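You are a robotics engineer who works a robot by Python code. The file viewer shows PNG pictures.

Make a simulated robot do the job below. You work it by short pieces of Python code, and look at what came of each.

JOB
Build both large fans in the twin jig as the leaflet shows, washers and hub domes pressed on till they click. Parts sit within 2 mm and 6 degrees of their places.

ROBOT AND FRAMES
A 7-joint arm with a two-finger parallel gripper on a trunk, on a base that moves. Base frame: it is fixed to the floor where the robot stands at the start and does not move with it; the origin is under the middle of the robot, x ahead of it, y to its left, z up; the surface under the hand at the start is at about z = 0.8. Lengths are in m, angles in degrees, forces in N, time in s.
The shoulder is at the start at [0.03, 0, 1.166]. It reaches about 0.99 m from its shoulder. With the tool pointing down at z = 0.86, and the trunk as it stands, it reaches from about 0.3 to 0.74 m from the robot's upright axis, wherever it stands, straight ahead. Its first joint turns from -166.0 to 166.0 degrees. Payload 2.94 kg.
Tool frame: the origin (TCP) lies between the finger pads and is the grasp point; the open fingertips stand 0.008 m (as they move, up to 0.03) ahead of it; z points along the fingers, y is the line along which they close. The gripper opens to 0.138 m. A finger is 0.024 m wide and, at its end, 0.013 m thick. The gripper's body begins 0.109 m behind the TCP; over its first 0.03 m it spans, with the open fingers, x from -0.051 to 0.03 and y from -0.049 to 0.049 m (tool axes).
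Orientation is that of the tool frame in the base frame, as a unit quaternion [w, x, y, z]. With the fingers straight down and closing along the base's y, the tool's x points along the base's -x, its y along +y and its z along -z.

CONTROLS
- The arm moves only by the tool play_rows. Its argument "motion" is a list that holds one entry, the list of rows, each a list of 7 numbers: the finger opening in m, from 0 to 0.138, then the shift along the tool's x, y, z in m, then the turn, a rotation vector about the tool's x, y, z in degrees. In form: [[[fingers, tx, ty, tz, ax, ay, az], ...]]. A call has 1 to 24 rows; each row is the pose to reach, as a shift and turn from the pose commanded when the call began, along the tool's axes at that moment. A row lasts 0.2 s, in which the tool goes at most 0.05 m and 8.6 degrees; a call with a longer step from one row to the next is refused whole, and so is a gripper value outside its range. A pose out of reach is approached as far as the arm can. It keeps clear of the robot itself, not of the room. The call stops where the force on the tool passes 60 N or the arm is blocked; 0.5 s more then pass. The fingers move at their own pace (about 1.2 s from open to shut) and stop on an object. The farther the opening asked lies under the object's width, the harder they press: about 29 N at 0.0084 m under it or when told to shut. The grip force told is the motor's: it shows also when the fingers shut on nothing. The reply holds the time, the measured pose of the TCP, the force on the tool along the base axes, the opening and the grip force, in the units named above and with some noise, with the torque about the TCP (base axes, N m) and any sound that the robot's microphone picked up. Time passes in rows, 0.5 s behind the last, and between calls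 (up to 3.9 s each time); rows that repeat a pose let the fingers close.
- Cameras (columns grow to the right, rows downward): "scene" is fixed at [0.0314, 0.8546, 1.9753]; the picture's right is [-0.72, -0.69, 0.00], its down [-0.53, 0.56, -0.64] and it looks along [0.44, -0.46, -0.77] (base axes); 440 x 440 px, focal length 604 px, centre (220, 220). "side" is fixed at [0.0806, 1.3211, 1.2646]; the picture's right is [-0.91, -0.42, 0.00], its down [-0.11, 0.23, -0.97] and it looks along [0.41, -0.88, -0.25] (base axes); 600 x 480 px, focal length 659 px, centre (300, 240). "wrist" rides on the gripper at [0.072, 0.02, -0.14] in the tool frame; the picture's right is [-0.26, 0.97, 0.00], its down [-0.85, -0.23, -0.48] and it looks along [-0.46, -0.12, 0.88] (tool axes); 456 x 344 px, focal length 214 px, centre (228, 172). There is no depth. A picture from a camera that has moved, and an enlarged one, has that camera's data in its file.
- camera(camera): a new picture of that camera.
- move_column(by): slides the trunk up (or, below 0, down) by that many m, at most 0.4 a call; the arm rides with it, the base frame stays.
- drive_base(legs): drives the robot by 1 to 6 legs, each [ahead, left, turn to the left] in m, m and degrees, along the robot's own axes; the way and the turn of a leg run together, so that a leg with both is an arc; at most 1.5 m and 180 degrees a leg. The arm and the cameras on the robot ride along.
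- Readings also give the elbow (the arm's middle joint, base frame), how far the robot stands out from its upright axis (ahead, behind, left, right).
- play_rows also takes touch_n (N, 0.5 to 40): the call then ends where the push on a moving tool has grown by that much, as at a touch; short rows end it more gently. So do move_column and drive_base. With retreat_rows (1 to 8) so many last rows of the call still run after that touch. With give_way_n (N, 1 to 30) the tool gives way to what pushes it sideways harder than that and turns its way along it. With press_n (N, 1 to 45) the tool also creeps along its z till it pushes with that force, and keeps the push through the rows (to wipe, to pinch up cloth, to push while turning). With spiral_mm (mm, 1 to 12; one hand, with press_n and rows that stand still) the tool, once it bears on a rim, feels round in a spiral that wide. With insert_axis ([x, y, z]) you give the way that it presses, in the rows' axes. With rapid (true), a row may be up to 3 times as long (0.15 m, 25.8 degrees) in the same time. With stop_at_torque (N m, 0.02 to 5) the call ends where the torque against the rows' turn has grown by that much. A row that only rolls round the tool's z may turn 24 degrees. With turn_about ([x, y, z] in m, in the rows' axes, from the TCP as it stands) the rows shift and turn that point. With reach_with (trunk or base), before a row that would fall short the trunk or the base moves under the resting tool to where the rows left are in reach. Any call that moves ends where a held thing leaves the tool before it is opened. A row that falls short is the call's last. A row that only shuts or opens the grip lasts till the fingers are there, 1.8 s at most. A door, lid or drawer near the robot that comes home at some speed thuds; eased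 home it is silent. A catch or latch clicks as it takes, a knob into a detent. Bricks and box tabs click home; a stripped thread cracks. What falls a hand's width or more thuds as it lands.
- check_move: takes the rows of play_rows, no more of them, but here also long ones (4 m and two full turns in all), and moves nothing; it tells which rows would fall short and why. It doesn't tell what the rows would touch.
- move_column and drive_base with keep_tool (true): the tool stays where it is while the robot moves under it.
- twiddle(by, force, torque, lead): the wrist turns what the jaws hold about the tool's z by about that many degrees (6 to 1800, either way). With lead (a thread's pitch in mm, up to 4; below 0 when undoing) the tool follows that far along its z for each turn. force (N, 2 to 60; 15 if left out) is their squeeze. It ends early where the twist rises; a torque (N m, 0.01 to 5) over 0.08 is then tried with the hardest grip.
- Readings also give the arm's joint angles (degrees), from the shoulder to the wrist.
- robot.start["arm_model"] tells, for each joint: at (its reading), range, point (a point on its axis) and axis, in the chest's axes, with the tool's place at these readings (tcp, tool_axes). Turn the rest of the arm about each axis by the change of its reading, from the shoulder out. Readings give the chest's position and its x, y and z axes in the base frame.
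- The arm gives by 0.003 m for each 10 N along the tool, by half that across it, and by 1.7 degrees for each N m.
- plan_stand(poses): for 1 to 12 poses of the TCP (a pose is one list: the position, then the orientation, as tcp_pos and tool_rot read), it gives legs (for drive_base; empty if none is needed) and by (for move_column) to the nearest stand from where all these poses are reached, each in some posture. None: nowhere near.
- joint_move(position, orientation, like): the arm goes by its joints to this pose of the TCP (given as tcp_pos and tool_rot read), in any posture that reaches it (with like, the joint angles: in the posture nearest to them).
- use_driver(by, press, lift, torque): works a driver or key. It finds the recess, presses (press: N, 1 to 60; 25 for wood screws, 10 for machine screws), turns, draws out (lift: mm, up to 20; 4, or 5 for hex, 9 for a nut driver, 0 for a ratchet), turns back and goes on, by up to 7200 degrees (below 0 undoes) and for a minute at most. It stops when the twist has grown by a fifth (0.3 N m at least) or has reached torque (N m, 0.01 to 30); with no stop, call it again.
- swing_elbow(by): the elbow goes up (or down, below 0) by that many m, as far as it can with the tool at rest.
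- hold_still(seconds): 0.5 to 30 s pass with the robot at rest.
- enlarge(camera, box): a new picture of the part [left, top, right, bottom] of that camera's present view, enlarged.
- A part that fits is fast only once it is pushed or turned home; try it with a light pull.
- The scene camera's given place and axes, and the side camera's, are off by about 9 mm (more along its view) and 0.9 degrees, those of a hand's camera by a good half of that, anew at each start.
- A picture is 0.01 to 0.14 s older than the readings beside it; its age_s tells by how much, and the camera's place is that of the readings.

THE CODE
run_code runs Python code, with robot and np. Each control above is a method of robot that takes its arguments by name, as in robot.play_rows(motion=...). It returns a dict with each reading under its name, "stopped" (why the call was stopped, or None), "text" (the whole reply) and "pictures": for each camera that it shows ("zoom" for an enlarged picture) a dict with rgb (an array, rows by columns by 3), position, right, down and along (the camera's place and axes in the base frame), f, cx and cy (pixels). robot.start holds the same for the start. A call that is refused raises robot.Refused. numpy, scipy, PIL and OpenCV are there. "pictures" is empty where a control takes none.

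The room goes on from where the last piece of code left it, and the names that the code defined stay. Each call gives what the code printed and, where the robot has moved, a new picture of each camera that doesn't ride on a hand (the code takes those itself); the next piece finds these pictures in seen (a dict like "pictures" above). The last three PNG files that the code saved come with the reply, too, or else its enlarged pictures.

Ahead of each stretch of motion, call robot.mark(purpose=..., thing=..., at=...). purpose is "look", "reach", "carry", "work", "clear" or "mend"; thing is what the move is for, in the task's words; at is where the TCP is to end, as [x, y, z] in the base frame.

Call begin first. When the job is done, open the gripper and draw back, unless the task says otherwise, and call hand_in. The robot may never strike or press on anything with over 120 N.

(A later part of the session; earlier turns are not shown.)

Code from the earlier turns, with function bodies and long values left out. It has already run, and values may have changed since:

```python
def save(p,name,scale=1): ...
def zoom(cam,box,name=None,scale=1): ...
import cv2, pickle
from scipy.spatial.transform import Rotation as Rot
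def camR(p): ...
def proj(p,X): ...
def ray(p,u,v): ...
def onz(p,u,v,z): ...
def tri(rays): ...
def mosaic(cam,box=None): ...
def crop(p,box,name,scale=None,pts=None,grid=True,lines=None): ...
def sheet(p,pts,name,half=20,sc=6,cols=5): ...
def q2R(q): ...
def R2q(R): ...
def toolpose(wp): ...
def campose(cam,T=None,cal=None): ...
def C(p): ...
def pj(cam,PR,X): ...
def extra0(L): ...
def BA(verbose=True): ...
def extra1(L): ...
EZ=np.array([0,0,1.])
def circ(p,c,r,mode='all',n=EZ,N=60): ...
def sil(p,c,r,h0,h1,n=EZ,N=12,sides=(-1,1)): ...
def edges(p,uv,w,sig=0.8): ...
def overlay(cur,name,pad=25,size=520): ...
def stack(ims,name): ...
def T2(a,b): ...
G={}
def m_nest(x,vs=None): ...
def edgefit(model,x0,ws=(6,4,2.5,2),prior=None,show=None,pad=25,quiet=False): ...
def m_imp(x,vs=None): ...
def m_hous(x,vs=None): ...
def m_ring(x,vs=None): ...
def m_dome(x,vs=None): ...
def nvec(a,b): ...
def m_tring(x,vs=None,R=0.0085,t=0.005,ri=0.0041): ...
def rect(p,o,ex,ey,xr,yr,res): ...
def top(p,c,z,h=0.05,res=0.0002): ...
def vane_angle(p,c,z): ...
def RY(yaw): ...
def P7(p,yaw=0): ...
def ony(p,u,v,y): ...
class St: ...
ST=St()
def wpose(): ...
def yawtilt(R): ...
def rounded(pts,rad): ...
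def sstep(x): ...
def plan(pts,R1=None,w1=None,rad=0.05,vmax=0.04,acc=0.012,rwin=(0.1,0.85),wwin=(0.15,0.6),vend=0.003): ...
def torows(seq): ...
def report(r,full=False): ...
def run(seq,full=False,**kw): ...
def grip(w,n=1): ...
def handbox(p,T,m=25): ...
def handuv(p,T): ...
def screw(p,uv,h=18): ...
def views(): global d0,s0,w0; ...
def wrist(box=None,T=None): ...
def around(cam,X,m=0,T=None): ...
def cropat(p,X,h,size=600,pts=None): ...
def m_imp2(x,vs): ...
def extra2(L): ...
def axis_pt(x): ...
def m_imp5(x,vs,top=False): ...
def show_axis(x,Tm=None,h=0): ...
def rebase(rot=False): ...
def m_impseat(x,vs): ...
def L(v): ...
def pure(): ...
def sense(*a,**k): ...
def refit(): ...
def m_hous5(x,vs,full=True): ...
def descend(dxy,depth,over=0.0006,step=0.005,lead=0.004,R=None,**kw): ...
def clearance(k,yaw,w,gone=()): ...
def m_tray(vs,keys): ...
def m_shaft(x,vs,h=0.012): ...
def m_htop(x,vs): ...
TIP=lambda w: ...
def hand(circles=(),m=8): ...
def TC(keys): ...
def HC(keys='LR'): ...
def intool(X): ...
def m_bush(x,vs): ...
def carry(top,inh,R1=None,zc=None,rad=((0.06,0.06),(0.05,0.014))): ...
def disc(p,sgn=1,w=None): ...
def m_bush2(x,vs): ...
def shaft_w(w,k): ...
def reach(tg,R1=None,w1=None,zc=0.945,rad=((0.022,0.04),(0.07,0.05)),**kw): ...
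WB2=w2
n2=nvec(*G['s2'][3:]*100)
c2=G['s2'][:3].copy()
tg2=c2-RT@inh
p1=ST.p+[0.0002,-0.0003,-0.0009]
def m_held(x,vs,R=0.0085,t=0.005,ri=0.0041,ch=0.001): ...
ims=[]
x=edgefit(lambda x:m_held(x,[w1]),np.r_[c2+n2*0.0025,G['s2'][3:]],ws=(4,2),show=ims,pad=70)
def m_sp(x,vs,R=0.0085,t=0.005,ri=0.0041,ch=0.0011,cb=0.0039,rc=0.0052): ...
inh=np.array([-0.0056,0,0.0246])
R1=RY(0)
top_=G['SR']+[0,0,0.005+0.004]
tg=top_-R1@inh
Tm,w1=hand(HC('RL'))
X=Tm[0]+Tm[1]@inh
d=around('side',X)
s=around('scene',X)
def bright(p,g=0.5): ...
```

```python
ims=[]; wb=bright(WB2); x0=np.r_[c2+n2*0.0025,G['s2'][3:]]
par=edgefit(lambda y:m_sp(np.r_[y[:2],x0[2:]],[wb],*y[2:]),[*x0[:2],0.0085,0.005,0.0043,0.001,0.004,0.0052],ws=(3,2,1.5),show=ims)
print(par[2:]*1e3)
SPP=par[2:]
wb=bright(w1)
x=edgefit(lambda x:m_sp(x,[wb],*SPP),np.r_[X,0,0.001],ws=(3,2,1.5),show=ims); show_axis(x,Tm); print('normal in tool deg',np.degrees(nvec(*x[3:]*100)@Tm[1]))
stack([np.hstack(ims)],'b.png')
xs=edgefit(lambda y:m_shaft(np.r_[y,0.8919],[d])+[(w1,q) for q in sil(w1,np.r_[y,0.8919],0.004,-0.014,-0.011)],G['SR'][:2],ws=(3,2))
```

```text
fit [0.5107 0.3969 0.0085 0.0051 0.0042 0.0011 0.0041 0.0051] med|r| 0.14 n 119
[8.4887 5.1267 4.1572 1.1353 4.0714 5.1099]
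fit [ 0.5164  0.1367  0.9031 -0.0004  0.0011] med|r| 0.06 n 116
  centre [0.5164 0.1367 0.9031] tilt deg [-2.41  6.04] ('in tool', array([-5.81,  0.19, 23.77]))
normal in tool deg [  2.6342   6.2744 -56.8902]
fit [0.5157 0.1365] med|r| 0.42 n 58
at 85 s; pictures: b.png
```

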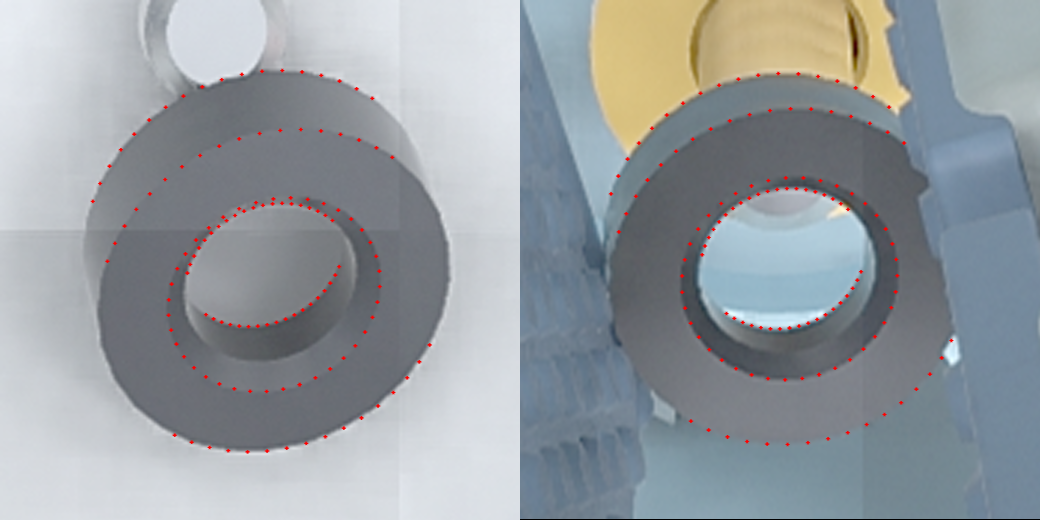

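```python
G['SR'][:2]=[0.5157,0.1367]
nw=nvec(*x[3:]*100); cin=(x[:3]-nw*0.0025-Tm[0])@Tm[1]
ax=np.cross(nw,EZ); dR=Rot.from_rotvec(ax/np.linalg.norm(ax)*np.arcsin(np.linalg.norm(ax))*0.9)
R0=ST.R.copy(); e=(Tm[0]-ST.p); e=np.array([e[0]*0.3,e[1]*0.3,0.0012])
c0=ST.p+e+R0@cin
R1=dR.as_matrix()@R0
low=min((R1@(np.array([a,b,0.0301])-cin))[2] for a in (-0.012,0.012) for b in (-0.019,0.019)); zend=0.877-low+0.0003; print(cin,low,zend,c0)
seq=[]
for f,z in [(0.35,c0[2]-0.0004),(0.8,c0[2]-0.0012),(1,c0[2]-0.003)]+[(1,z) for z in np.linspace(c0[2]-0.003,zend,6)[1:]]:
    R=Rot.from_rotvec(dR.as_rotvec()*f).as_matrix()@R0; c=np.r_[c0[:2]+(G['SR'][:2]-c0[:2])*f,z]
    seq.append((c-R@cin-e,R,ST.w))
run(seq,touch_n=6)
Tm,w1=hand(HC('RL'))
X=Tm[0]+Tm[1]@cin; print('spacer centre',X); d=around('side',X)
stack([np.hstack([cropat(bright(w1),X,130,600),cropat(bright(d),X,100,600)])],'c.png')
```

```text
[-0.0059 -0.0001  0.0262] -0.005857108861381847 0.8831571088613818 [0.5162 0.1366 0.9005]
{'t': 87.2, 'stopped': None, 'tcp_pos': [0.5109, 0.1342, 0.9082], 'wrist_force': [0.8, 0.3, 1.4], 'wrist_torque': [0.01, -0.01, 0.0], 'width': 0.017, 'grasp_force': 21.3}
  > joints allow a turn about the tool's z of: [250.0, -200.0]
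  cmd [0.5106 0.1344 0.9083] cam-cmd mm [-0.16 -0.75  1.37] yaw,tilt -0.53 [ 2.26 -5.62]
  hand 8 [0.5099 0.134  0.9092] minus cmd mm [-0.64 -0.45  0.92] yaw -0.51 [ 2.26 -5.53]
spacer centre [0.5148 0.1364 0.8829]
at 87 s; pictures: scene, side, c.png
```

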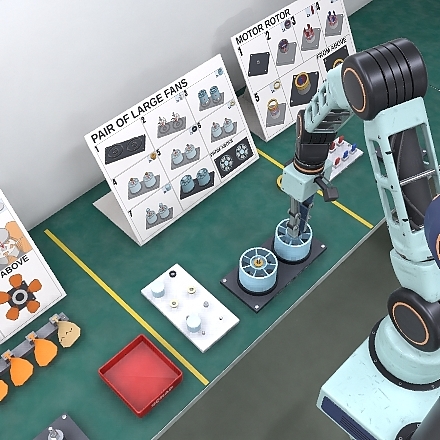

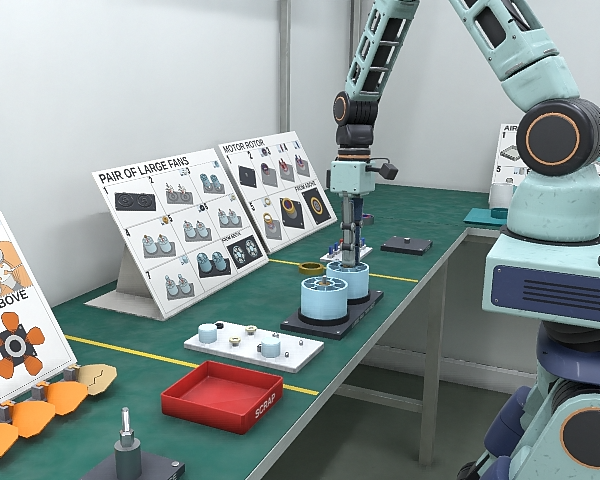

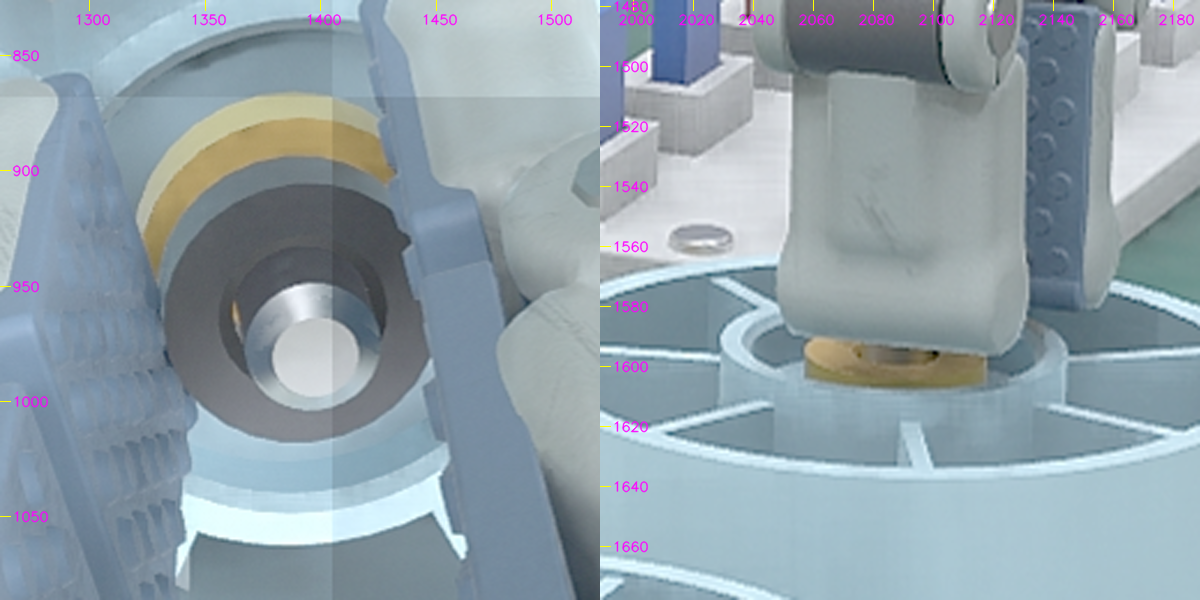

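```python
robot.mark(purpose='clear',thing='black spacer for the right fan',at=L(ST.p))
grip(0.027)
Tm,w1=hand(HC('L')); X=np.r_[G['SR'][:2],0.882]; im0=cropat(bright(w1),X,130,520)
tg=np.array([*G['s1'][:2],0.8121+0.030+0.014])
robot.mark(purpose='reach',thing='black spacer for the left fan',at=L([*G['s1'][:2],0.8425]))
reach(tg,RY(-3),rwin=(0.1,0.6))
Tm,w1=hand(TC(['s1','w1','w2'])); print('spacer top in tool',intool(G['s1'][:3]))
s=C(mosaic('scene',[230,210,320,300])); d=C(mosaic('side',[285,240,385,320]))
stack([np.hstack([im0,cropat(w1,G['s1'][:3],200,520,circ(w1,G['s1'][:3],0.0085))]),np.hstack([cropat(s,G['SR'],120,520),cropat(d,(G['SL']+G['SR'])/2,150,520)])],'a.png')
```

```text
{'t': 87.7, 'stopped': None, 'tcp_pos': [0.5108, 0.1343, 0.9081], 'wrist_force': [0.2, 1.0, -0.2], 'wrist_torque': [0.0, -0.02, -0.01], 'width': 0.0274, 'grasp_force': 0.0}
  > mean force: [-0.26, 0.0, 0.1]
  > joints allow a turn about the tool's z of: [250.0, -200.0]
  cmd [0.5106 0.1344 0.9083] cam-cmd mm [-0.32 -0.67  1.29] yaw,tilt -0.53 [ 2.24 -5.61]
  hand 8 [0.5099 0.1339 0.9095] minus cmd mm [-0.71 -0.48  1.16] yaw -0.43 [ 2.21 -5.48]
{'t': 91.3, 'stopped': None, 'tcp_pos': [0.6612, 0.3862, 0.8577], 'wrist_force': [-0.8, 0.2, -0.4], 'wrist_torque': [0.01, -0.02, 0.0], 'width': 0.0274, 'grasp_force': 0.1}
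  > joints allow a turn about the tool's z of: [200.0, -230.0]
  cmd [0.6617 0.3867 0.8561] cam-cmd mm [-0.89 -0.42  0.96] yaw,tilt -2.97 [0.17 0.18]
  hand 8 [0.6618 0.3865 0.8569] minus cmd mm [ 0.04 -0.2   0.83] yaw -3.05 [0.2  0.12]
spacer top in tool [-0.08  0.28 39.89]
at 91 s; pictures: scene, side, a.png
```

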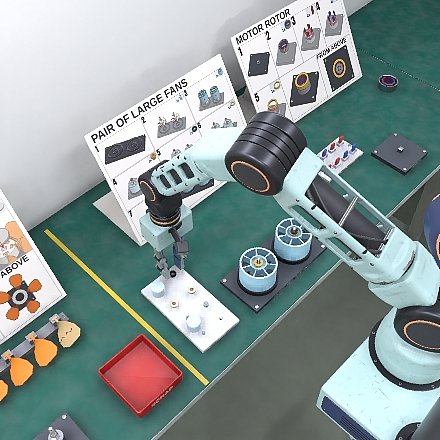

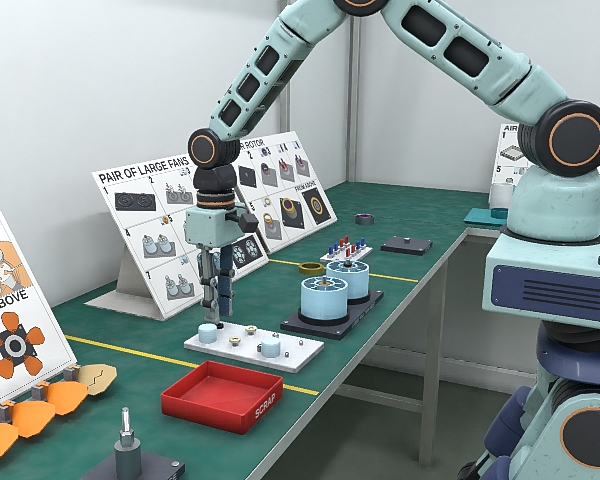

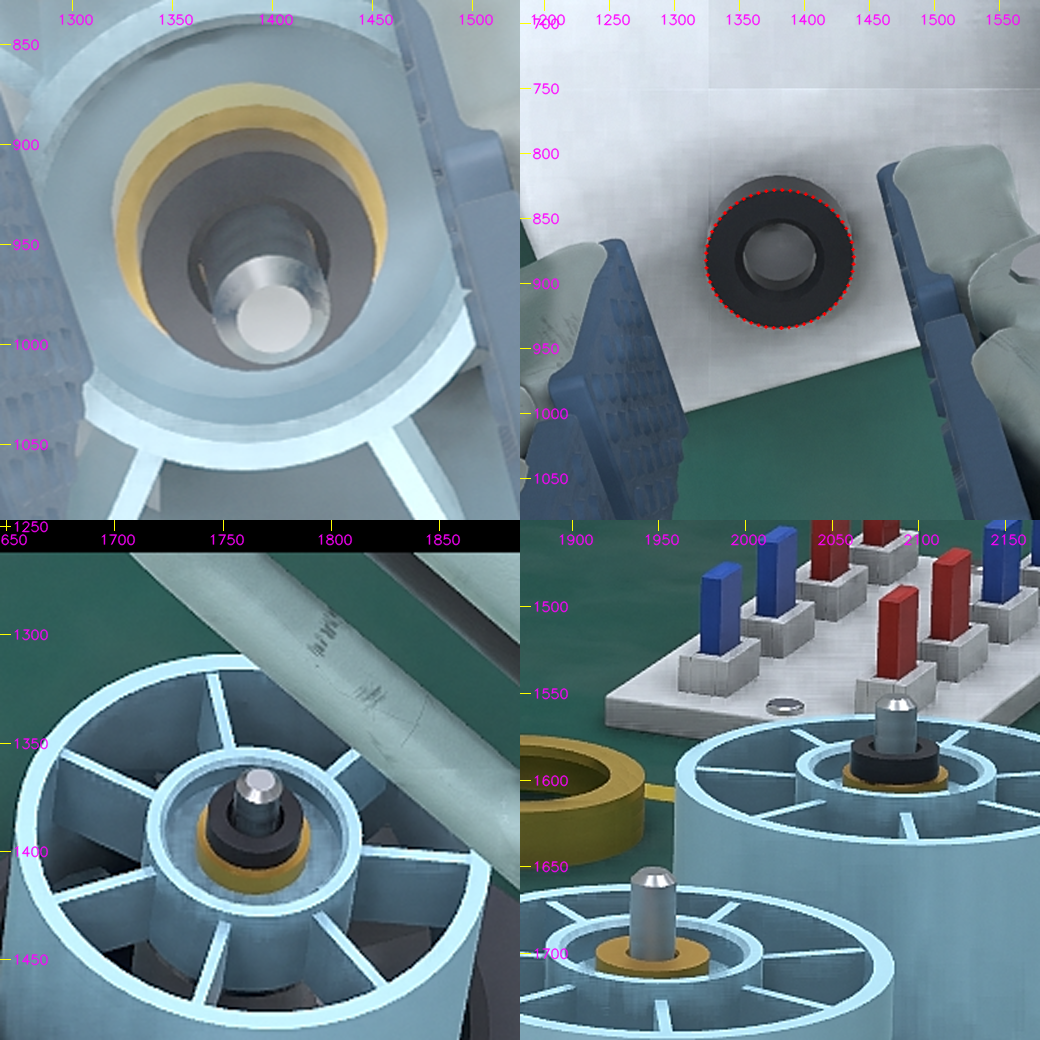

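```python
def m_stack(k,s,d):
    G['H'+k]=edgefit(lambda x:m_htop(x,[s,d]),G['H'+k],ws=(3,2))
    G['S'+k][:2]=edgefit(lambda y:m_shaft(np.r_[y,0.8919],[s,d],0.005),G['S'+k][:2],ws=(3,2))
    print(k,'housing off',(G['H'+k][:2]-G['n'+k][:2])*1e3,'shaft off',(G['S'+k][:2]-G['n'+k][:2])*1e3)
for k in 'LR': m_stack(k,s,d)
ST.p[2]+=0.0008
tg=np.array([*G['s1'][:2],0.8421])
seq=plan([tg],vmax=0.006,acc=0.004,vend=0.0015); seq.append((tg,ST.R,0.0105))
run(seq)
Tm,w1=hand(TC(['w1','w2'])+[(G['d1'][:3],0.0149)]); wb=bright(w1); ims=[]
x=edgefit(lambda x:m_sp(x,[wb],*SPP),np.r_[G['s1'][:3],0,0],ws=(4,2,1.5),show=ims,pad=50); show_axis(x,Tm); stack(ims,'b.png')
```

```text
fit [0.5152 0.2572 0.8122] med|r| 0.04 n 280
fit [0.5157 0.257 ] med|r| 0.18 n 69
L housing off [-0.2589  0.4661] shaft off [0.2771 0.2488]
fit [0.5151 0.137  0.8122] med|r| 0.03 n 270
fit [0.5157 0.1368] med|r| 0.29 n 73
R housing off [-0.8566  0.3443] shaft off [-0.3506  0.1489]
{'t': 93.4, 'stopped': None, 'tcp_pos': [0.661, 0.385, 0.8421], 'wrist_force': [0.4, -0.3, 0.3], 'wrist_torque': [-0.01, -0.01, 0.02], 'width': 0.0164, 'grasp_force': 17.5}
  > joints allow a turn about the tool's z of: [200.0, -230.0]
  cmd [0.6617 0.3867 0.8421] cam-cmd mm [-1.07 -0.69  0.25] yaw,tilt -3.08 [0.19 0.19]
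  hand 8 [0.6614 0.3861 0.8425] minus cmd mm [-0.38 -0.58  0.42] yaw -3.15 [0.21 0.15]
fit [ 0.6618  0.386   0.8173 -0.      0.    ] med|r| 0.09 n 115
  centre [0.6618 0.386  0.8173] tilt deg [-0.08  0.01] ('in tool', array([-0.5 ,  0.01, 25.25]))
at 93 s; pictures: scene, side, b.png
```

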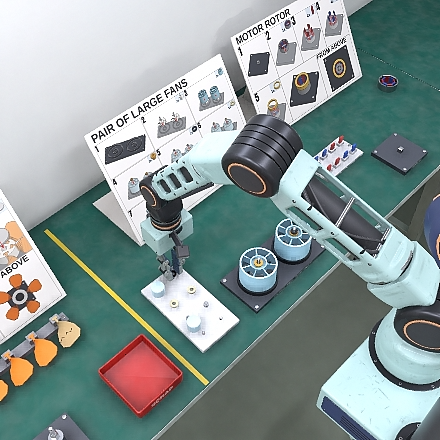

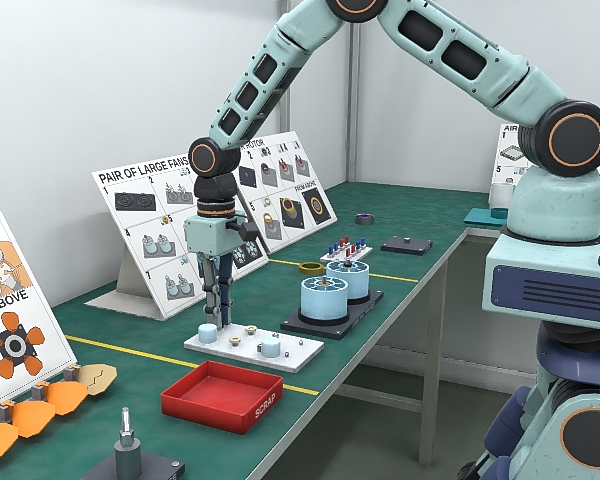

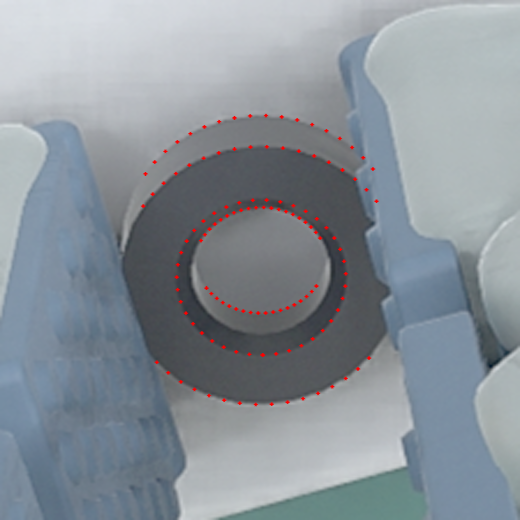

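```python
inh=np.array([-0.00055,0,0.0254])
robot.mark(purpose='carry',thing='black spacer for the left fan',at=L([*G['SL'][:2],0.908]))
carry(G['SL']+[0,0,0.005+0.004],inh)
Tm,w1=hand(HC('RL')); wb=bright(w1); ims=[]
X=Tm[0]+Tm[1]@inh
x=edgefit(lambda x:m_sp(x,[wb],*SPP),np.r_[X,0,0],ws=(4,2,1.5),show=ims,pad=70,prior=lambda x:[(x[2]-X[2])/2e-4]); show_axis(x,Tm); stack(ims,'c.png'); print('off shaft',(x[:3]-G['SL'])*1e3)
```

```text
{'t': 96.6, 'stopped': None, 'tcp_pos': [0.5162, 0.2573, 0.9255], 'wrist_force': [0.2, 0.7, 0.2], 'wrist_torque': [0.01, 0.0, 0.03], 'width': 0.0164, 'grasp_force': 16.9}
  > joints allow a turn about the tool's z of: [230.0, -230.0]
  cmd [0.5152 0.257  0.9263] cam-cmd mm [ 0.5  -0.57 -1.31] yaw,tilt -3.0 [0.24 0.29]
  hand 8 [0.5154 0.2568 0.9251] minus cmd mm [ 0.2  -0.26 -1.19] yaw -3.06 [0.23 0.17]
fit [ 0.5158  0.2566  0.8997 -0.     -0.    ] med|r| 0.10 n 119
  centre [0.5158 0.2566 0.8997] tilt deg [-0.16 -0.05] ('in tool', array([-0.56, -0.02, 25.4 ]))
off shaft [ 0.1045 -0.3581  7.8125]
at 97 s; pictures: scene, side, c.png
```

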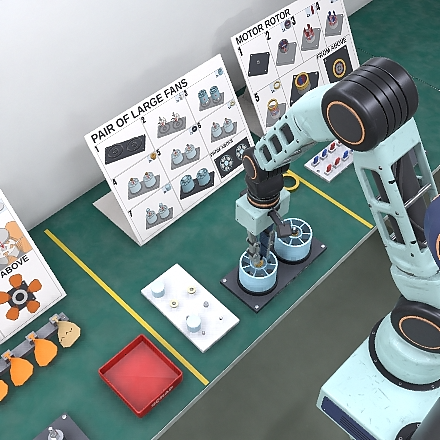

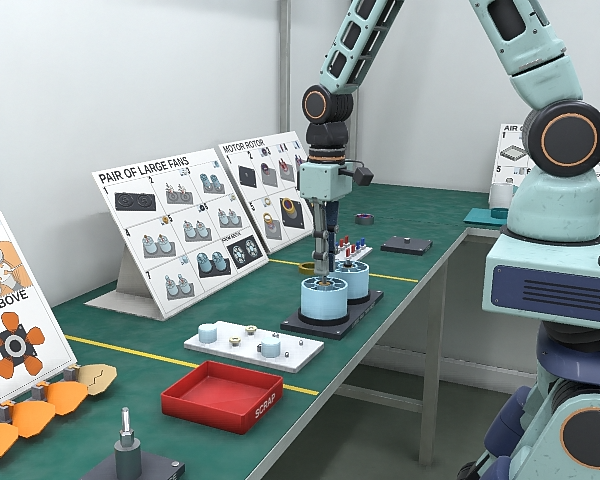

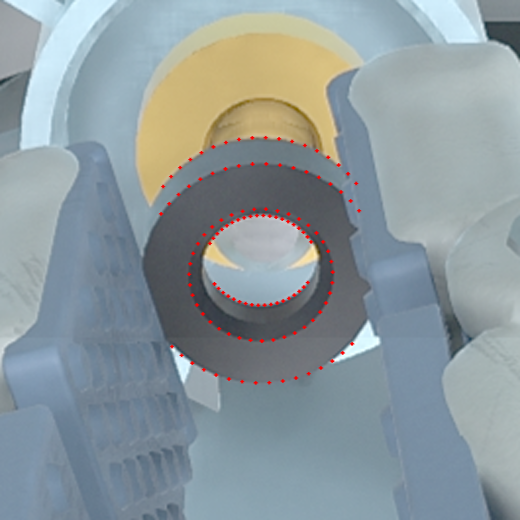

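```python
descend([0.0,0.0002],ST.p[2]-0.9074,over=0,step=0.004,lead=0.003,touch_n=6)
Tm,w1=hand(HC('RL')); X=Tm[0]+Tm[1]@inh; print('spacer top',X); d=around('side',X)
stack([np.hstack([cropat(bright(w1),X,130,500),cropat(d,X,100,500)])],'d.png')
```

```text
{'t': 98.0, 'stopped': "stopped in row 4: the force on the tool changed by as much as was asked; the commanded pose now lies on the row's line, as far along as the tool got", 'tcp_pos': [0.5168, 0.257, 0.9206], 'wrist_force': [-1.1, -0.1, 1.3], 'wrist_torque': [0.04, 0.03, -0.02], 'width': 0.0164, 'grasp_force': 17.1}
  > joints allow a turn about the tool's z of: [230.0, -230.0]
  > stopped in row 4: the force on the tool changed by as much as was asked; the commanded pose now lies on the row's line, as far along as the tool got
  cmd [0.5152 0.2572 0.9074] cam-cmd mm [ 1.84 -0.58 12.35] yaw,tilt -3.05 [0.13 0.27]
  hand 8 [0.5159 0.2568 0.9202] minus cmd mm [ 0.68 -0.45 12.81] yaw -3.05 [0.22 0.18]
spacer top [0.5163 0.2567 0.8948]
at 98 s; pictures: scene, side, d.png
```

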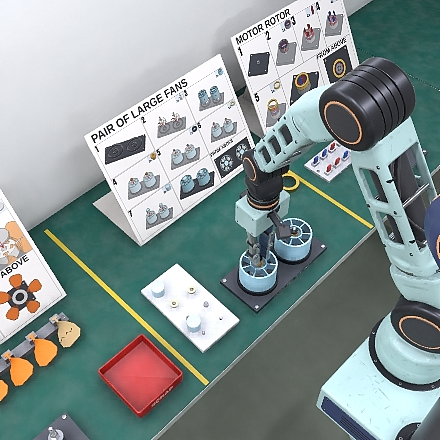

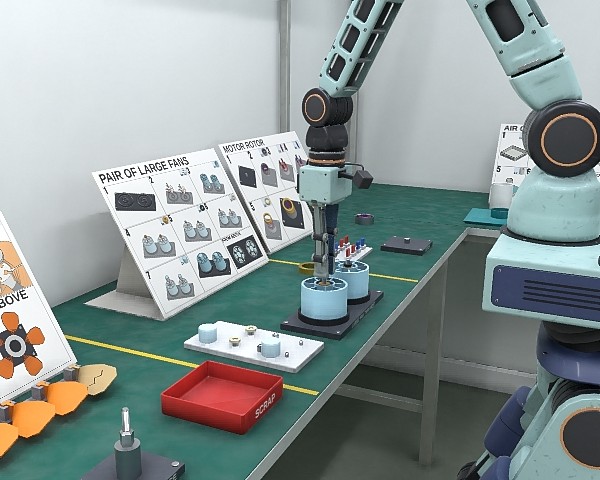

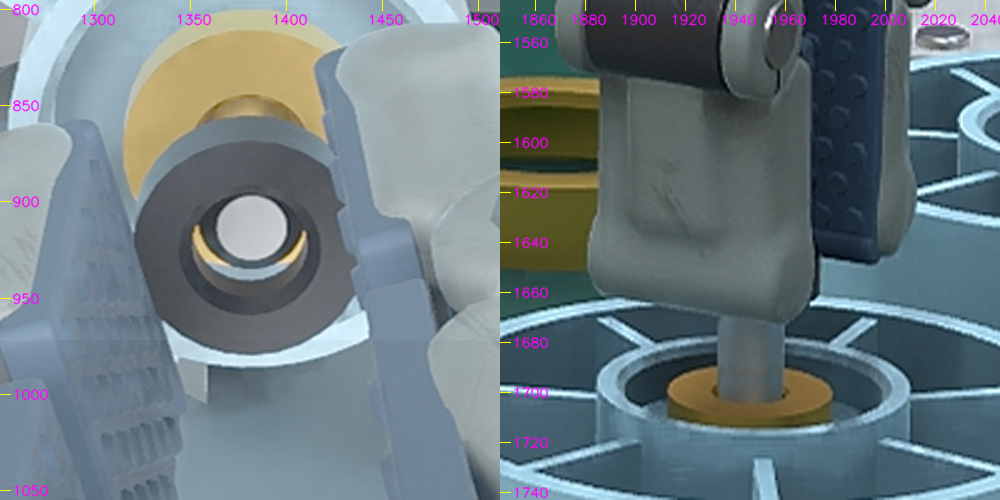

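```python
ST.p[2]=Tm[0][2]-0.0002
wb=bright(w1); ims=[]
x=edgefit(lambda x:m_sp(x,[wb],*SPP),np.r_[X,0,0],ws=(4,2,1.5),show=ims,pad=20,prior=lambda x:[(x[2]-X[2])/2e-4]); show_axis(x,Tm); print('off shaft',(x[:3]-G['SL'])*1e3)
xs=shaft_w(w1,'L'); stack(ims,'a.png')
```

```text
fit [ 0.5164  0.2566  0.8948  0.     -0.    ] med|r| 0.17 n 117
  centre [0.5164 0.2566 0.8948] tilt deg [ 0.24 -0.18] ('in tool', array([-0.6 , -0.04, 25.41]))
off shaft [ 0.6253 -0.3771  2.8698]
fit [0.5158 0.257 ] med|r| 0.23 n 83
at 98 s; pictures: a.png
```

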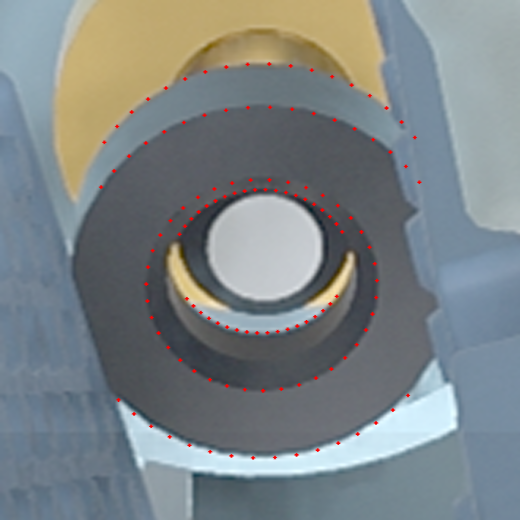

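```python
p0=ST.p.copy(); dx=np.array([-0.0007,0.00045,0]); D=p0[2]-0.9074
run([(p0+dx*f-[0,0,z],ST.R,ST.w) for f,z in [(0.7,0.0002),(1,0.0009),(1,0.0025),(1,0.0055),(0.9,0.009),(0.8,D-0.001),(0.8,D)]],touch_n=8)
Tm,w1=hand(HC('RL')); X=Tm[0]+Tm[1]@inh; print('spacer top',X); d=around('side',X)
stack([np.hstack([cropat(bright(w1),X,130,500),cropat(d,X,100,500)])],'d.png')
```

```text
{'t': 99.7, 'stopped': None, 'tcp_pos': [0.5142, 0.2565, 0.907], 'wrist_force': [-0.3, -0.5, 0.2], 'wrist_torque': [0.04, -0.04, 0.0], 'width': 0.0164, 'grasp_force': 17.4}
  > joints allow a turn about the tool's z of: [230.0, -230.0]
  cmd [0.5146 0.2576 0.9074] cam-cmd mm [-0.54 -0.78  0.22] yaw,tilt -3.08 [0.23 0.23]
  hand 8 [0.514  0.2572 0.908 ] minus cmd mm [-0.65 -0.33  0.56] yaw -3.06 [0.28 0.16]
spacer top [0.5144 0.2571 0.8826]
at 100 s; pictures: scene, side, d.png
```

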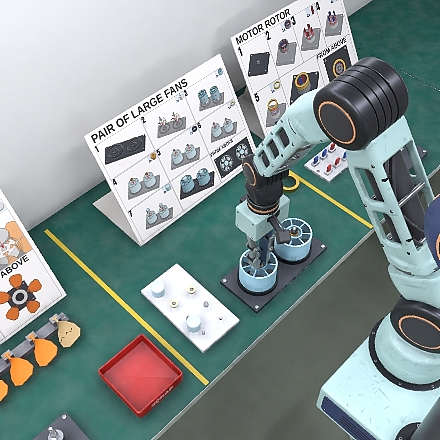

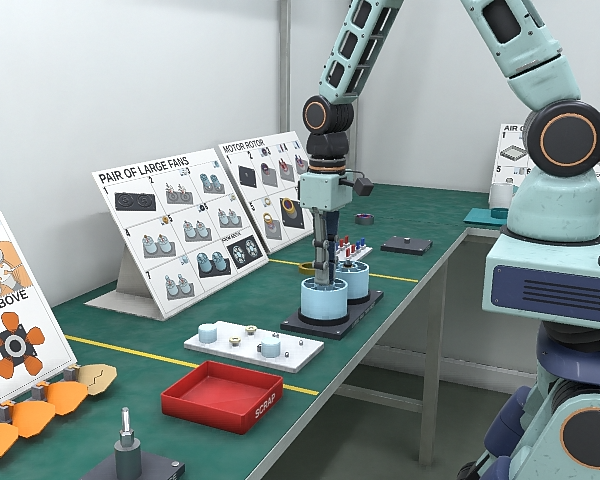

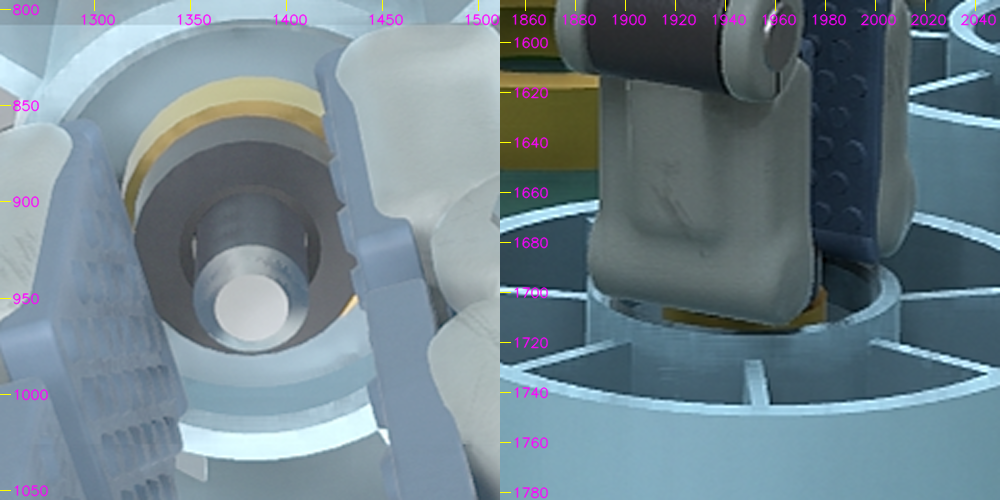

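```python
robot.mark(purpose='clear',thing='black spacer for the left fan',at=L(ST.p))
grip(0.032)
ST.p[1]-=0.0003
tg=np.array([*G['w1'][:2],G['w1'][2]+0.030+0.007])
robot.mark(purpose='reach',thing='washer for the right fan',at=L([*G['w1'][:2],0.847]))
reach(tg)
Tm,w1=hand(TC(['w1','w2'])+[(G['d1'][:3],0.0149)]); print('washer top in tool',intool(G['w1'][:3]))
s=C(mosaic('scene',[230,210,320,300])); d=C(mosaic('side',[285,240,385,320]))
m_stack('L',s,d)
stack([np.hstack([cropat(w1,G['w1'][:3],150,520,circ(w1,G['w1'][:3],0.0098)),cropat(s,G['SL'],120,520),cropat(d,(G['SL']+G['SR'])/2,150,520)])],'a.png')
```

```text
{'t': 100.5, 'stopped': None, 'tcp_pos': [0.5141, 0.2565, 0.907], 'wrist_force': [0.4, 0.2, -0.6], 'wrist_torque': [0.05, 0.01, 0.03], 'width': 0.0316, 'grasp_force': 0.1}
  > mean force: [-0.16, -0.02, -0.13]
  > joints allow a turn about the tool's z of: [230.0, -230.0]
  cmd [0.5146 0.2576 0.9074] cam-cmd mm [-0.65 -0.78  0.21] yaw,tilt -3.09 [0.23 0.22]
{'t': 103.3, 'stopped': None, 'tcp_pos': [0.5966, 0.3886, 0.8632], 'wrist_force': [-0.3, 0.7, 0.0], 'wrist_torque': [0.0, 0.03, -0.03], 'width': 0.0316, 'grasp_force': 0.0}
  > joints allow a turn about the tool's z of: [210.0, -240.0]
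  cmd [0.5965 0.3886 0.8611] cam-cmd mm [0.35 0.97 1.33] yaw,tilt -3.09 [0.11 0.12]
  hand 8 [0.5967 0.3887 0.8631] minus cmd mm [0.21 0.11 1.98] yaw -3.15 [0.2  0.03]
washer top in tool [ 0.07 -0.09 38.98]
fit [0.5152 0.2572 0.8122] med|r| 0.04 n 281
fit [0.5157 0.2569] med|r| 0.22 n 65
L housing off [-0.2029  0.4546] shaft off [0.2928 0.1551]
at 103 s; pictures: scene, side, a.png
```

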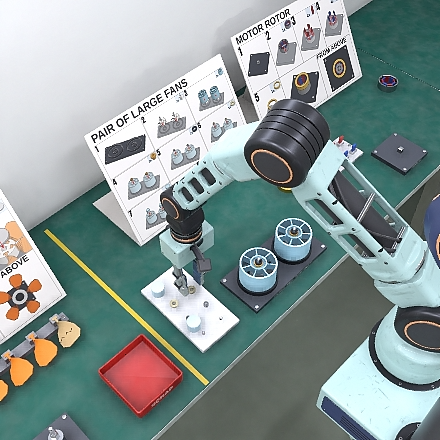

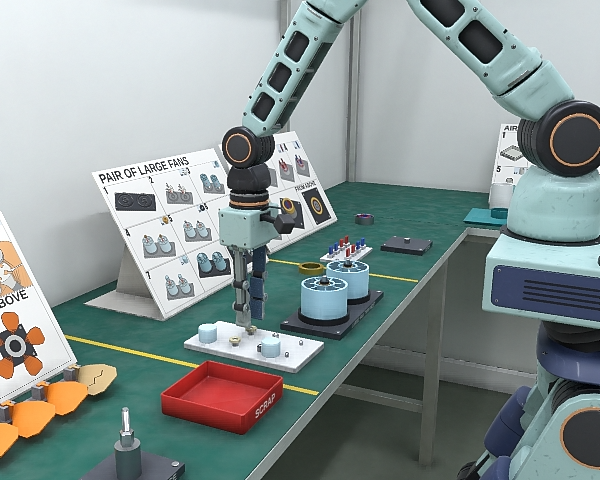

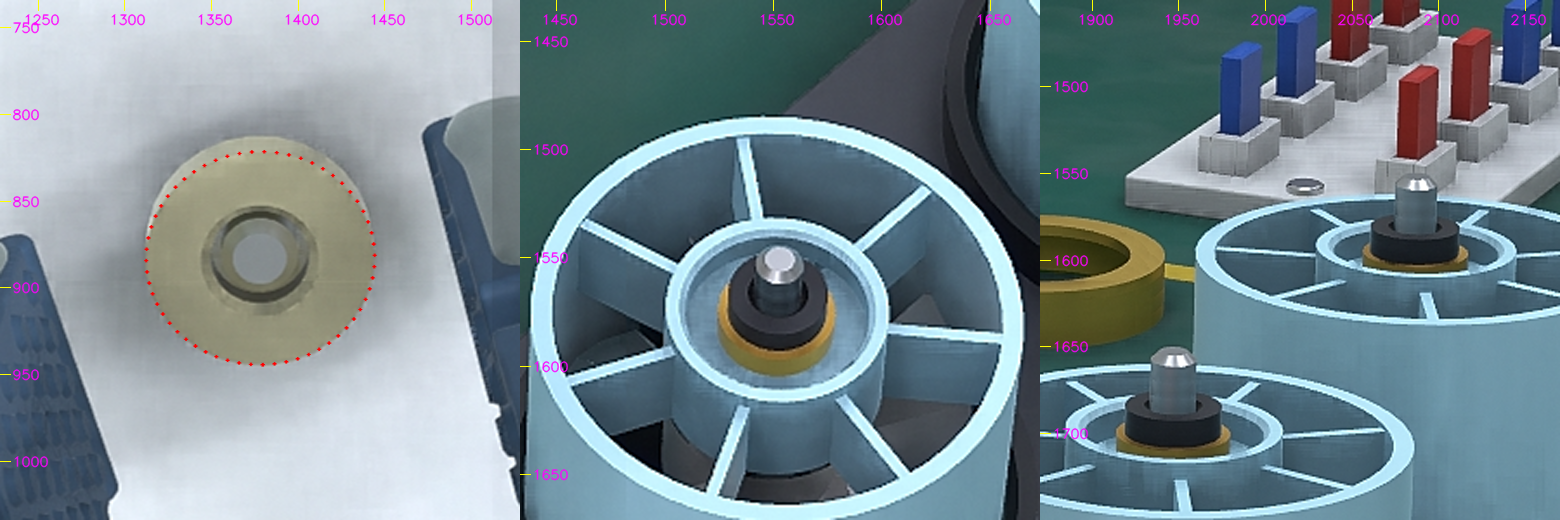

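```python
m_stack('R',s,d)
tg=np.array([*G['w1'][:2],0.8466])
seq=plan([tg],vmax=0.006,acc=0.004,vend=0.0015); seq.append((tg,ST.R,0.0))
run(seq)
Tm,w1=hand(TC(['w2'])+[(G['d1'][:3],0.0149)]); ims=[]
def m_w(x,vs,R=0.0098,t=0.004):
    c,n=axis_pt(x); out=[]
    for p in vs:
        if p['cam']=='wrist': out+=[(p,circ(p,c,R,(-50,50),n)),(p,circ(p,c,R,(130,230),n)),(p,circ(p,c-n*t,R,(-50,50),n)),(p,circ(p,c,0.0051,'all',n,N=40))]
        else: out+=[(p,circ(p,c-n*t,R,(10,80),n)),(p,circ(p,c,R,(10,130),n))]
    return out
x=edgefit(lambda x:m_w(x,[w1]),np.r_[G['w1'][:3],0,0],ws=(3,2,1.5),show=ims,pad=50,prior=lambda x:[(x[2]-G['w1'][2])/2e-4]); show_axis(x,Tm); stack(ims,'b.png')
```

```text
fit [0.5152 0.137  0.8122] med|r| 0.02 n 278
fit [0.5157 0.1368] med|r| 0.27 n 72
R housing off [-0.8462  0.3036] shaft off [-0.3535  0.1371]
{'t': 105.1, 'stopped': None, 'tcp_pos': [0.5963, 0.3866, 0.8472], 'wrist_force': [0.3, -0.2, 1.1], 'wrist_torque': [-0.01, 0.01, 0.02], 'width': 0.0195, 'grasp_force': 28.5}
  > joints allow a turn about the tool's z of: [210.0, -240.0]
  cmd [0.5965 0.3886 0.8466] cam-cmd mm [-0.25 -0.96 -0.06] yaw,tilt -3.09 [0.07 0.05]
  hand 8 [0.5958 0.3878 0.8471] minus cmd mm [-0.73 -0.78  0.48] yaw -3.17 [0.16 0.03]
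fit [0.5965 0.3877 0.8241 0.0001 0.0001] med|r| 0.10 n 85
  centre [0.5965 0.3877 0.8241] tilt deg [0.38 0.39] ('in tool', array([-0.79, -0.02, 22.97]))
at 105 s; pictures: scene, side, b.png
```

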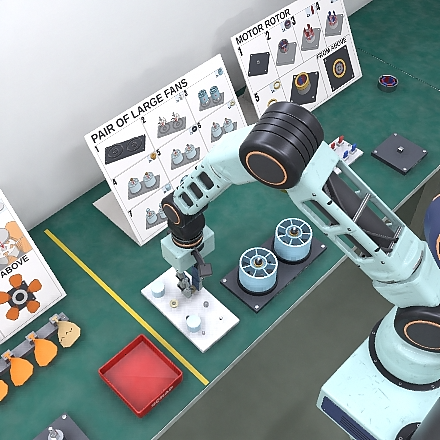

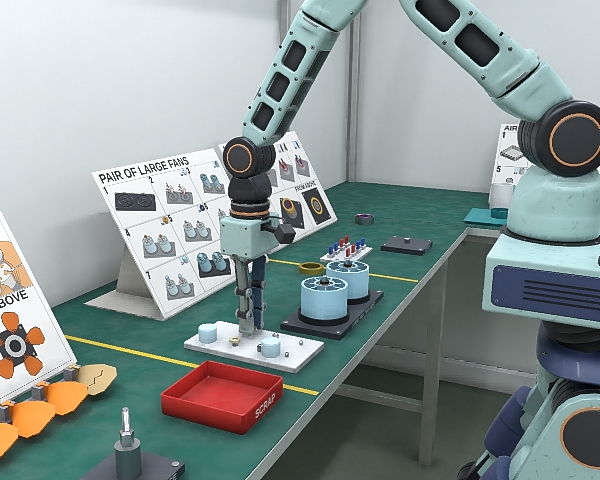

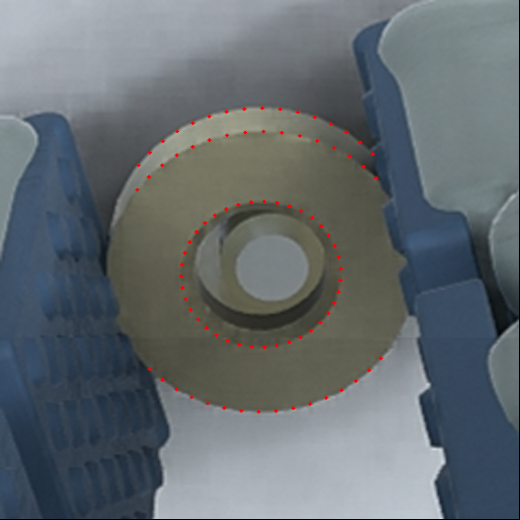

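```python
inh=np.array([-0.0008,0,0.0230])
robot.mark(purpose='carry',thing='washer for the right fan',at=L([*G['SR'][:2],0.92]))
carry(G['SR']+[0,0,0.004+0.0015],inh,zc=0.947)
Tm,w1=hand(HC('RL')); ims=[]
X=Tm[0]+Tm[1]@inh; d=around('side',X)
x=edgefit(lambda x:m_w(x,[w1]),np.r_[X,0,0],ws=(3,2,1.5),show=ims,pad=70,prior=lambda x:[(x[2]-X[2])/2e-4]); show_axis(x,Tm); print('off shaft',(x[:3]-G['SR'])*1e3)
stack([np.hstack(ims+[cropat(d,X,100,520)])],'c.png')
```

```text
{'t': 108.7, 'stopped': None, 'tcp_pos': [0.5134, 0.1371, 0.9197], 'wrist_force': [1.0, 0.4, -0.2], 'wrist_torque': [-0.01, 0.0, 0.0], 'width': 0.0195, 'grasp_force': 29.6}
  > joints allow a turn about the tool's z of: [250.0, -210.0]
  cmd [0.5149 0.1368 0.9204] cam-cmd mm [-0.73  1.28  0.1 ] yaw,tilt -3.06 [0.09 0.03]
  hand 8 [0.5137 0.1379 0.9194] minus cmd mm [-1.15  1.06 -0.96] yaw -3.13 [0.14 0.06]
fit [0.5144 0.1378 0.8965 0.0001 0.    ] med|r| 0.11 n 79
  centre [0.5144 0.1378 0.8965] tilt deg [0.59 0.15] ('in tool', array([-0.79, -0.03, 22.98]))
off shaft [-1.2133  0.9973  4.5504]
at 109 s; pictures: scene, side, c.png
```

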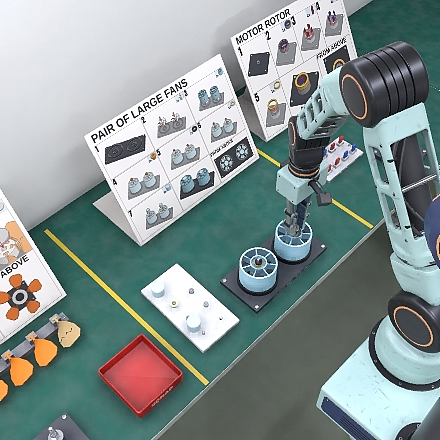

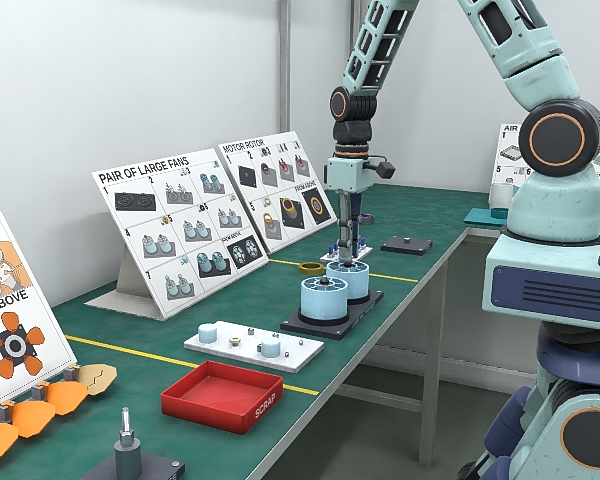

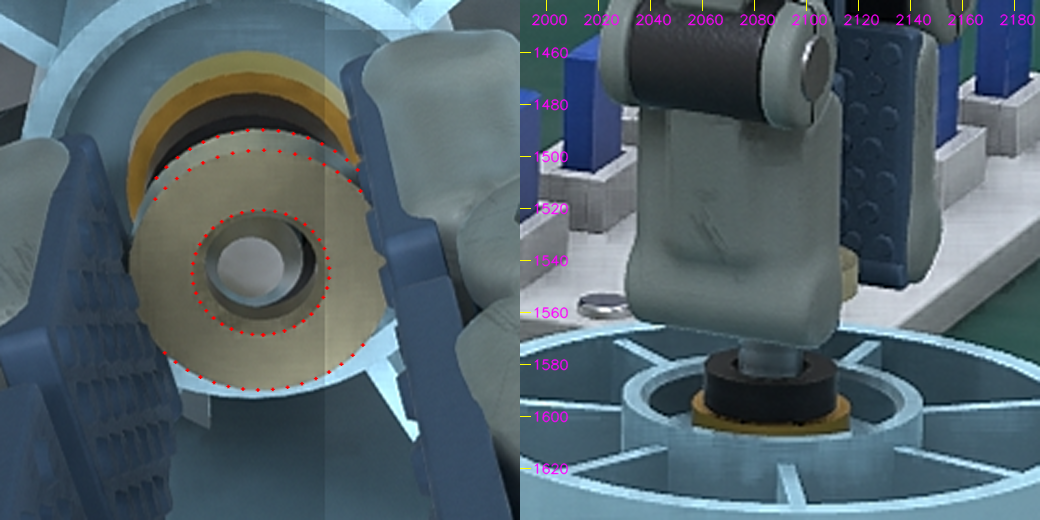

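```python
p0=ST.p.copy(); dx=np.array([0.0008,-0.0007,0])
run([(p0+dx*f-[0,0,z],ST.R,ST.w) for f,z in [(0.6,0.0008),(1,0.002),(1,0.0028)]],touch_n=6)
def look_w(k,name='a.png'):
    global x,xs,Tm,w1,d
    Tm,w1=hand(HC('RL')); ims=[]
    X=Tm[0]+Tm[1]@inh; d=around('side',X)
    x=edgefit(lambda x:m_w(x,[w1]),np.r_[X,0,0],ws=(4,2,1.5),show=ims,pad=70,prior=lambda x:[(intool(x[:3])[0]*0+((x[:3]-Tm[0])@Tm[1])[0]-inh[0])/1e-4]); show_axis(x,Tm)
    xs=shaft_w(w1,k); print('off shaft',(x[:2]-xs)*1e3,'shaft off nest',(xs-G['n'+k][:2])*1e3)
    stack([np.hstack(ims+[cropat(d,X,100,520)])],name)
look_w('R')
```

```text
{'t': 109.5, 'stopped': None, 'tcp_pos': [0.5157, 0.1361, 0.9193], 'wrist_force': [0.1, 0.4, 0.0], 'wrist_torque': [0.01, 0.0, -0.02], 'width': 0.0195, 'grasp_force': 28.9}
  > joints allow a turn about the tool's z of: [250.0, -210.0]
  cmd [0.5157 0.1361 0.9176] cam-cmd mm [ 0.28 -0.91 -1.44] yaw,tilt -3.07 [0.21 0.06]
  hand 8 [0.5151 0.1362 0.9183] minus cmd mm [-0.57  0.07  0.67] yaw -3.14 [0.14 0.08]
fit [ 0.5158  0.1361  0.8953 -0.     -0.    ] med|r| 0.13 n 87
  centre [0.5158 0.1361 0.8953] tilt deg [-0.03 -0.2 ] ('in tool', array([-0.79, -0.05, 22.99]))
fit [0.5157 0.1366] med|r| 0.09 n 73
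off shaft [ 0.0857 -0.5058] shaft off nest [-0.2763 -0.0652]
at 110 s; pictures: scene, side, a.png
```

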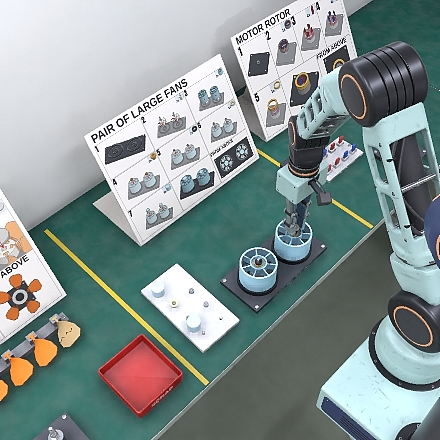

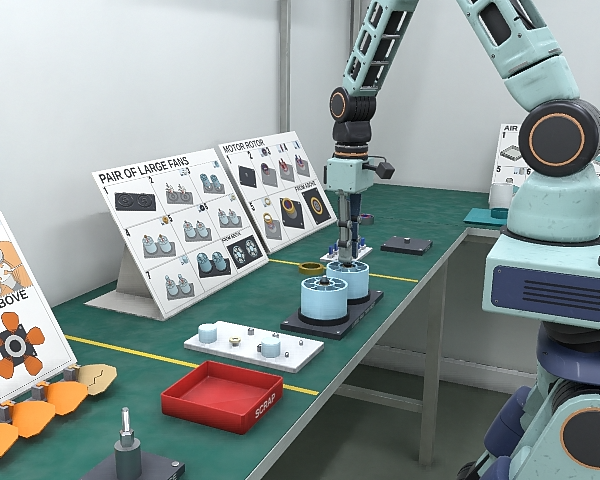

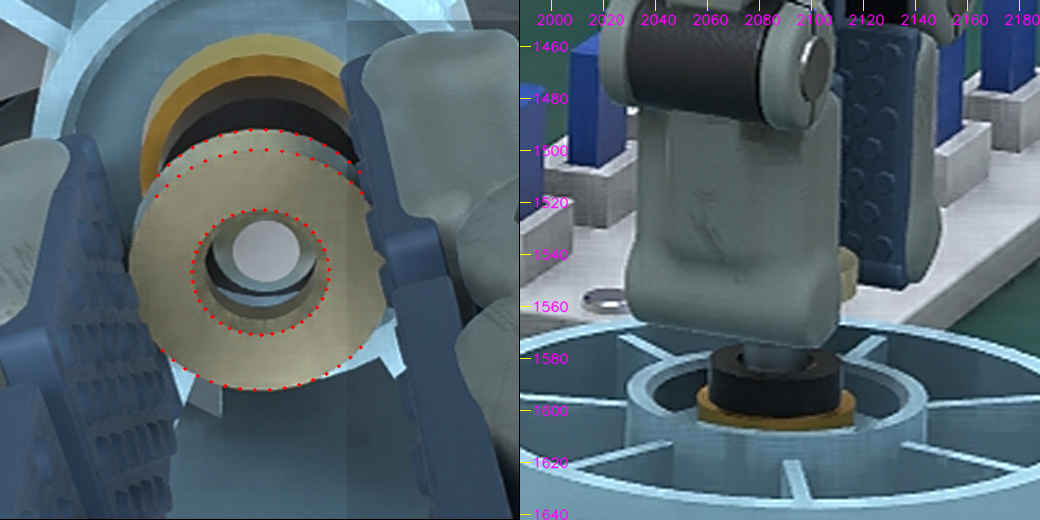

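```python
p0=ST.p.copy(); dx=np.array([-0.0001,0.0005,0])
run([(p0+dx*f-[0,0,z],ST.R,ST.w) for f,z in [(0.8,0.0005),(1,0.0016),(1,0.0035),(1,0.0055),(1,0.0075),(1,0.009),(1,0.0105)]],touch_n=8)
look_w('R','b.png')
```

```text
{'t': 111.2, 'stopped': None, 'tcp_pos': [0.5165, 0.1358, 0.9106], 'wrist_force': [-0.1, 0.1, 2.3], 'wrist_torque': [0.02, 0.01, -0.03], 'width': 0.0195, 'grasp_force': 29.0}
  > joints allow a turn about the tool's z of: [250.0, -210.0]
  > heard: snap
  cmd [0.5156 0.1366 0.9071] cam-cmd mm [ 0.02 -1.51  1.47] yaw,tilt -3.07 [0.19 0.01]
  hand 8 [0.5152 0.1365 0.9092] minus cmd mm [-0.34 -0.17  2.08] yaw -3.29 [0.16 0.05]
fit [ 0.5159  0.1364  0.8863 -0.     -0.0001] med|r| 0.15 n 84
  centre [0.5159 0.1364 0.8863] tilt deg [-0.   -0.35] ('in tool', array([-0.79, -0.01, 22.93]))
fit [0.5159 0.1364] med|r| 0.09 n 76
off shaft [ 0.0858 -0.0054] shaft off nest [-0.1477 -0.2586]
at 111 s; pictures: scene, side, b.png
```

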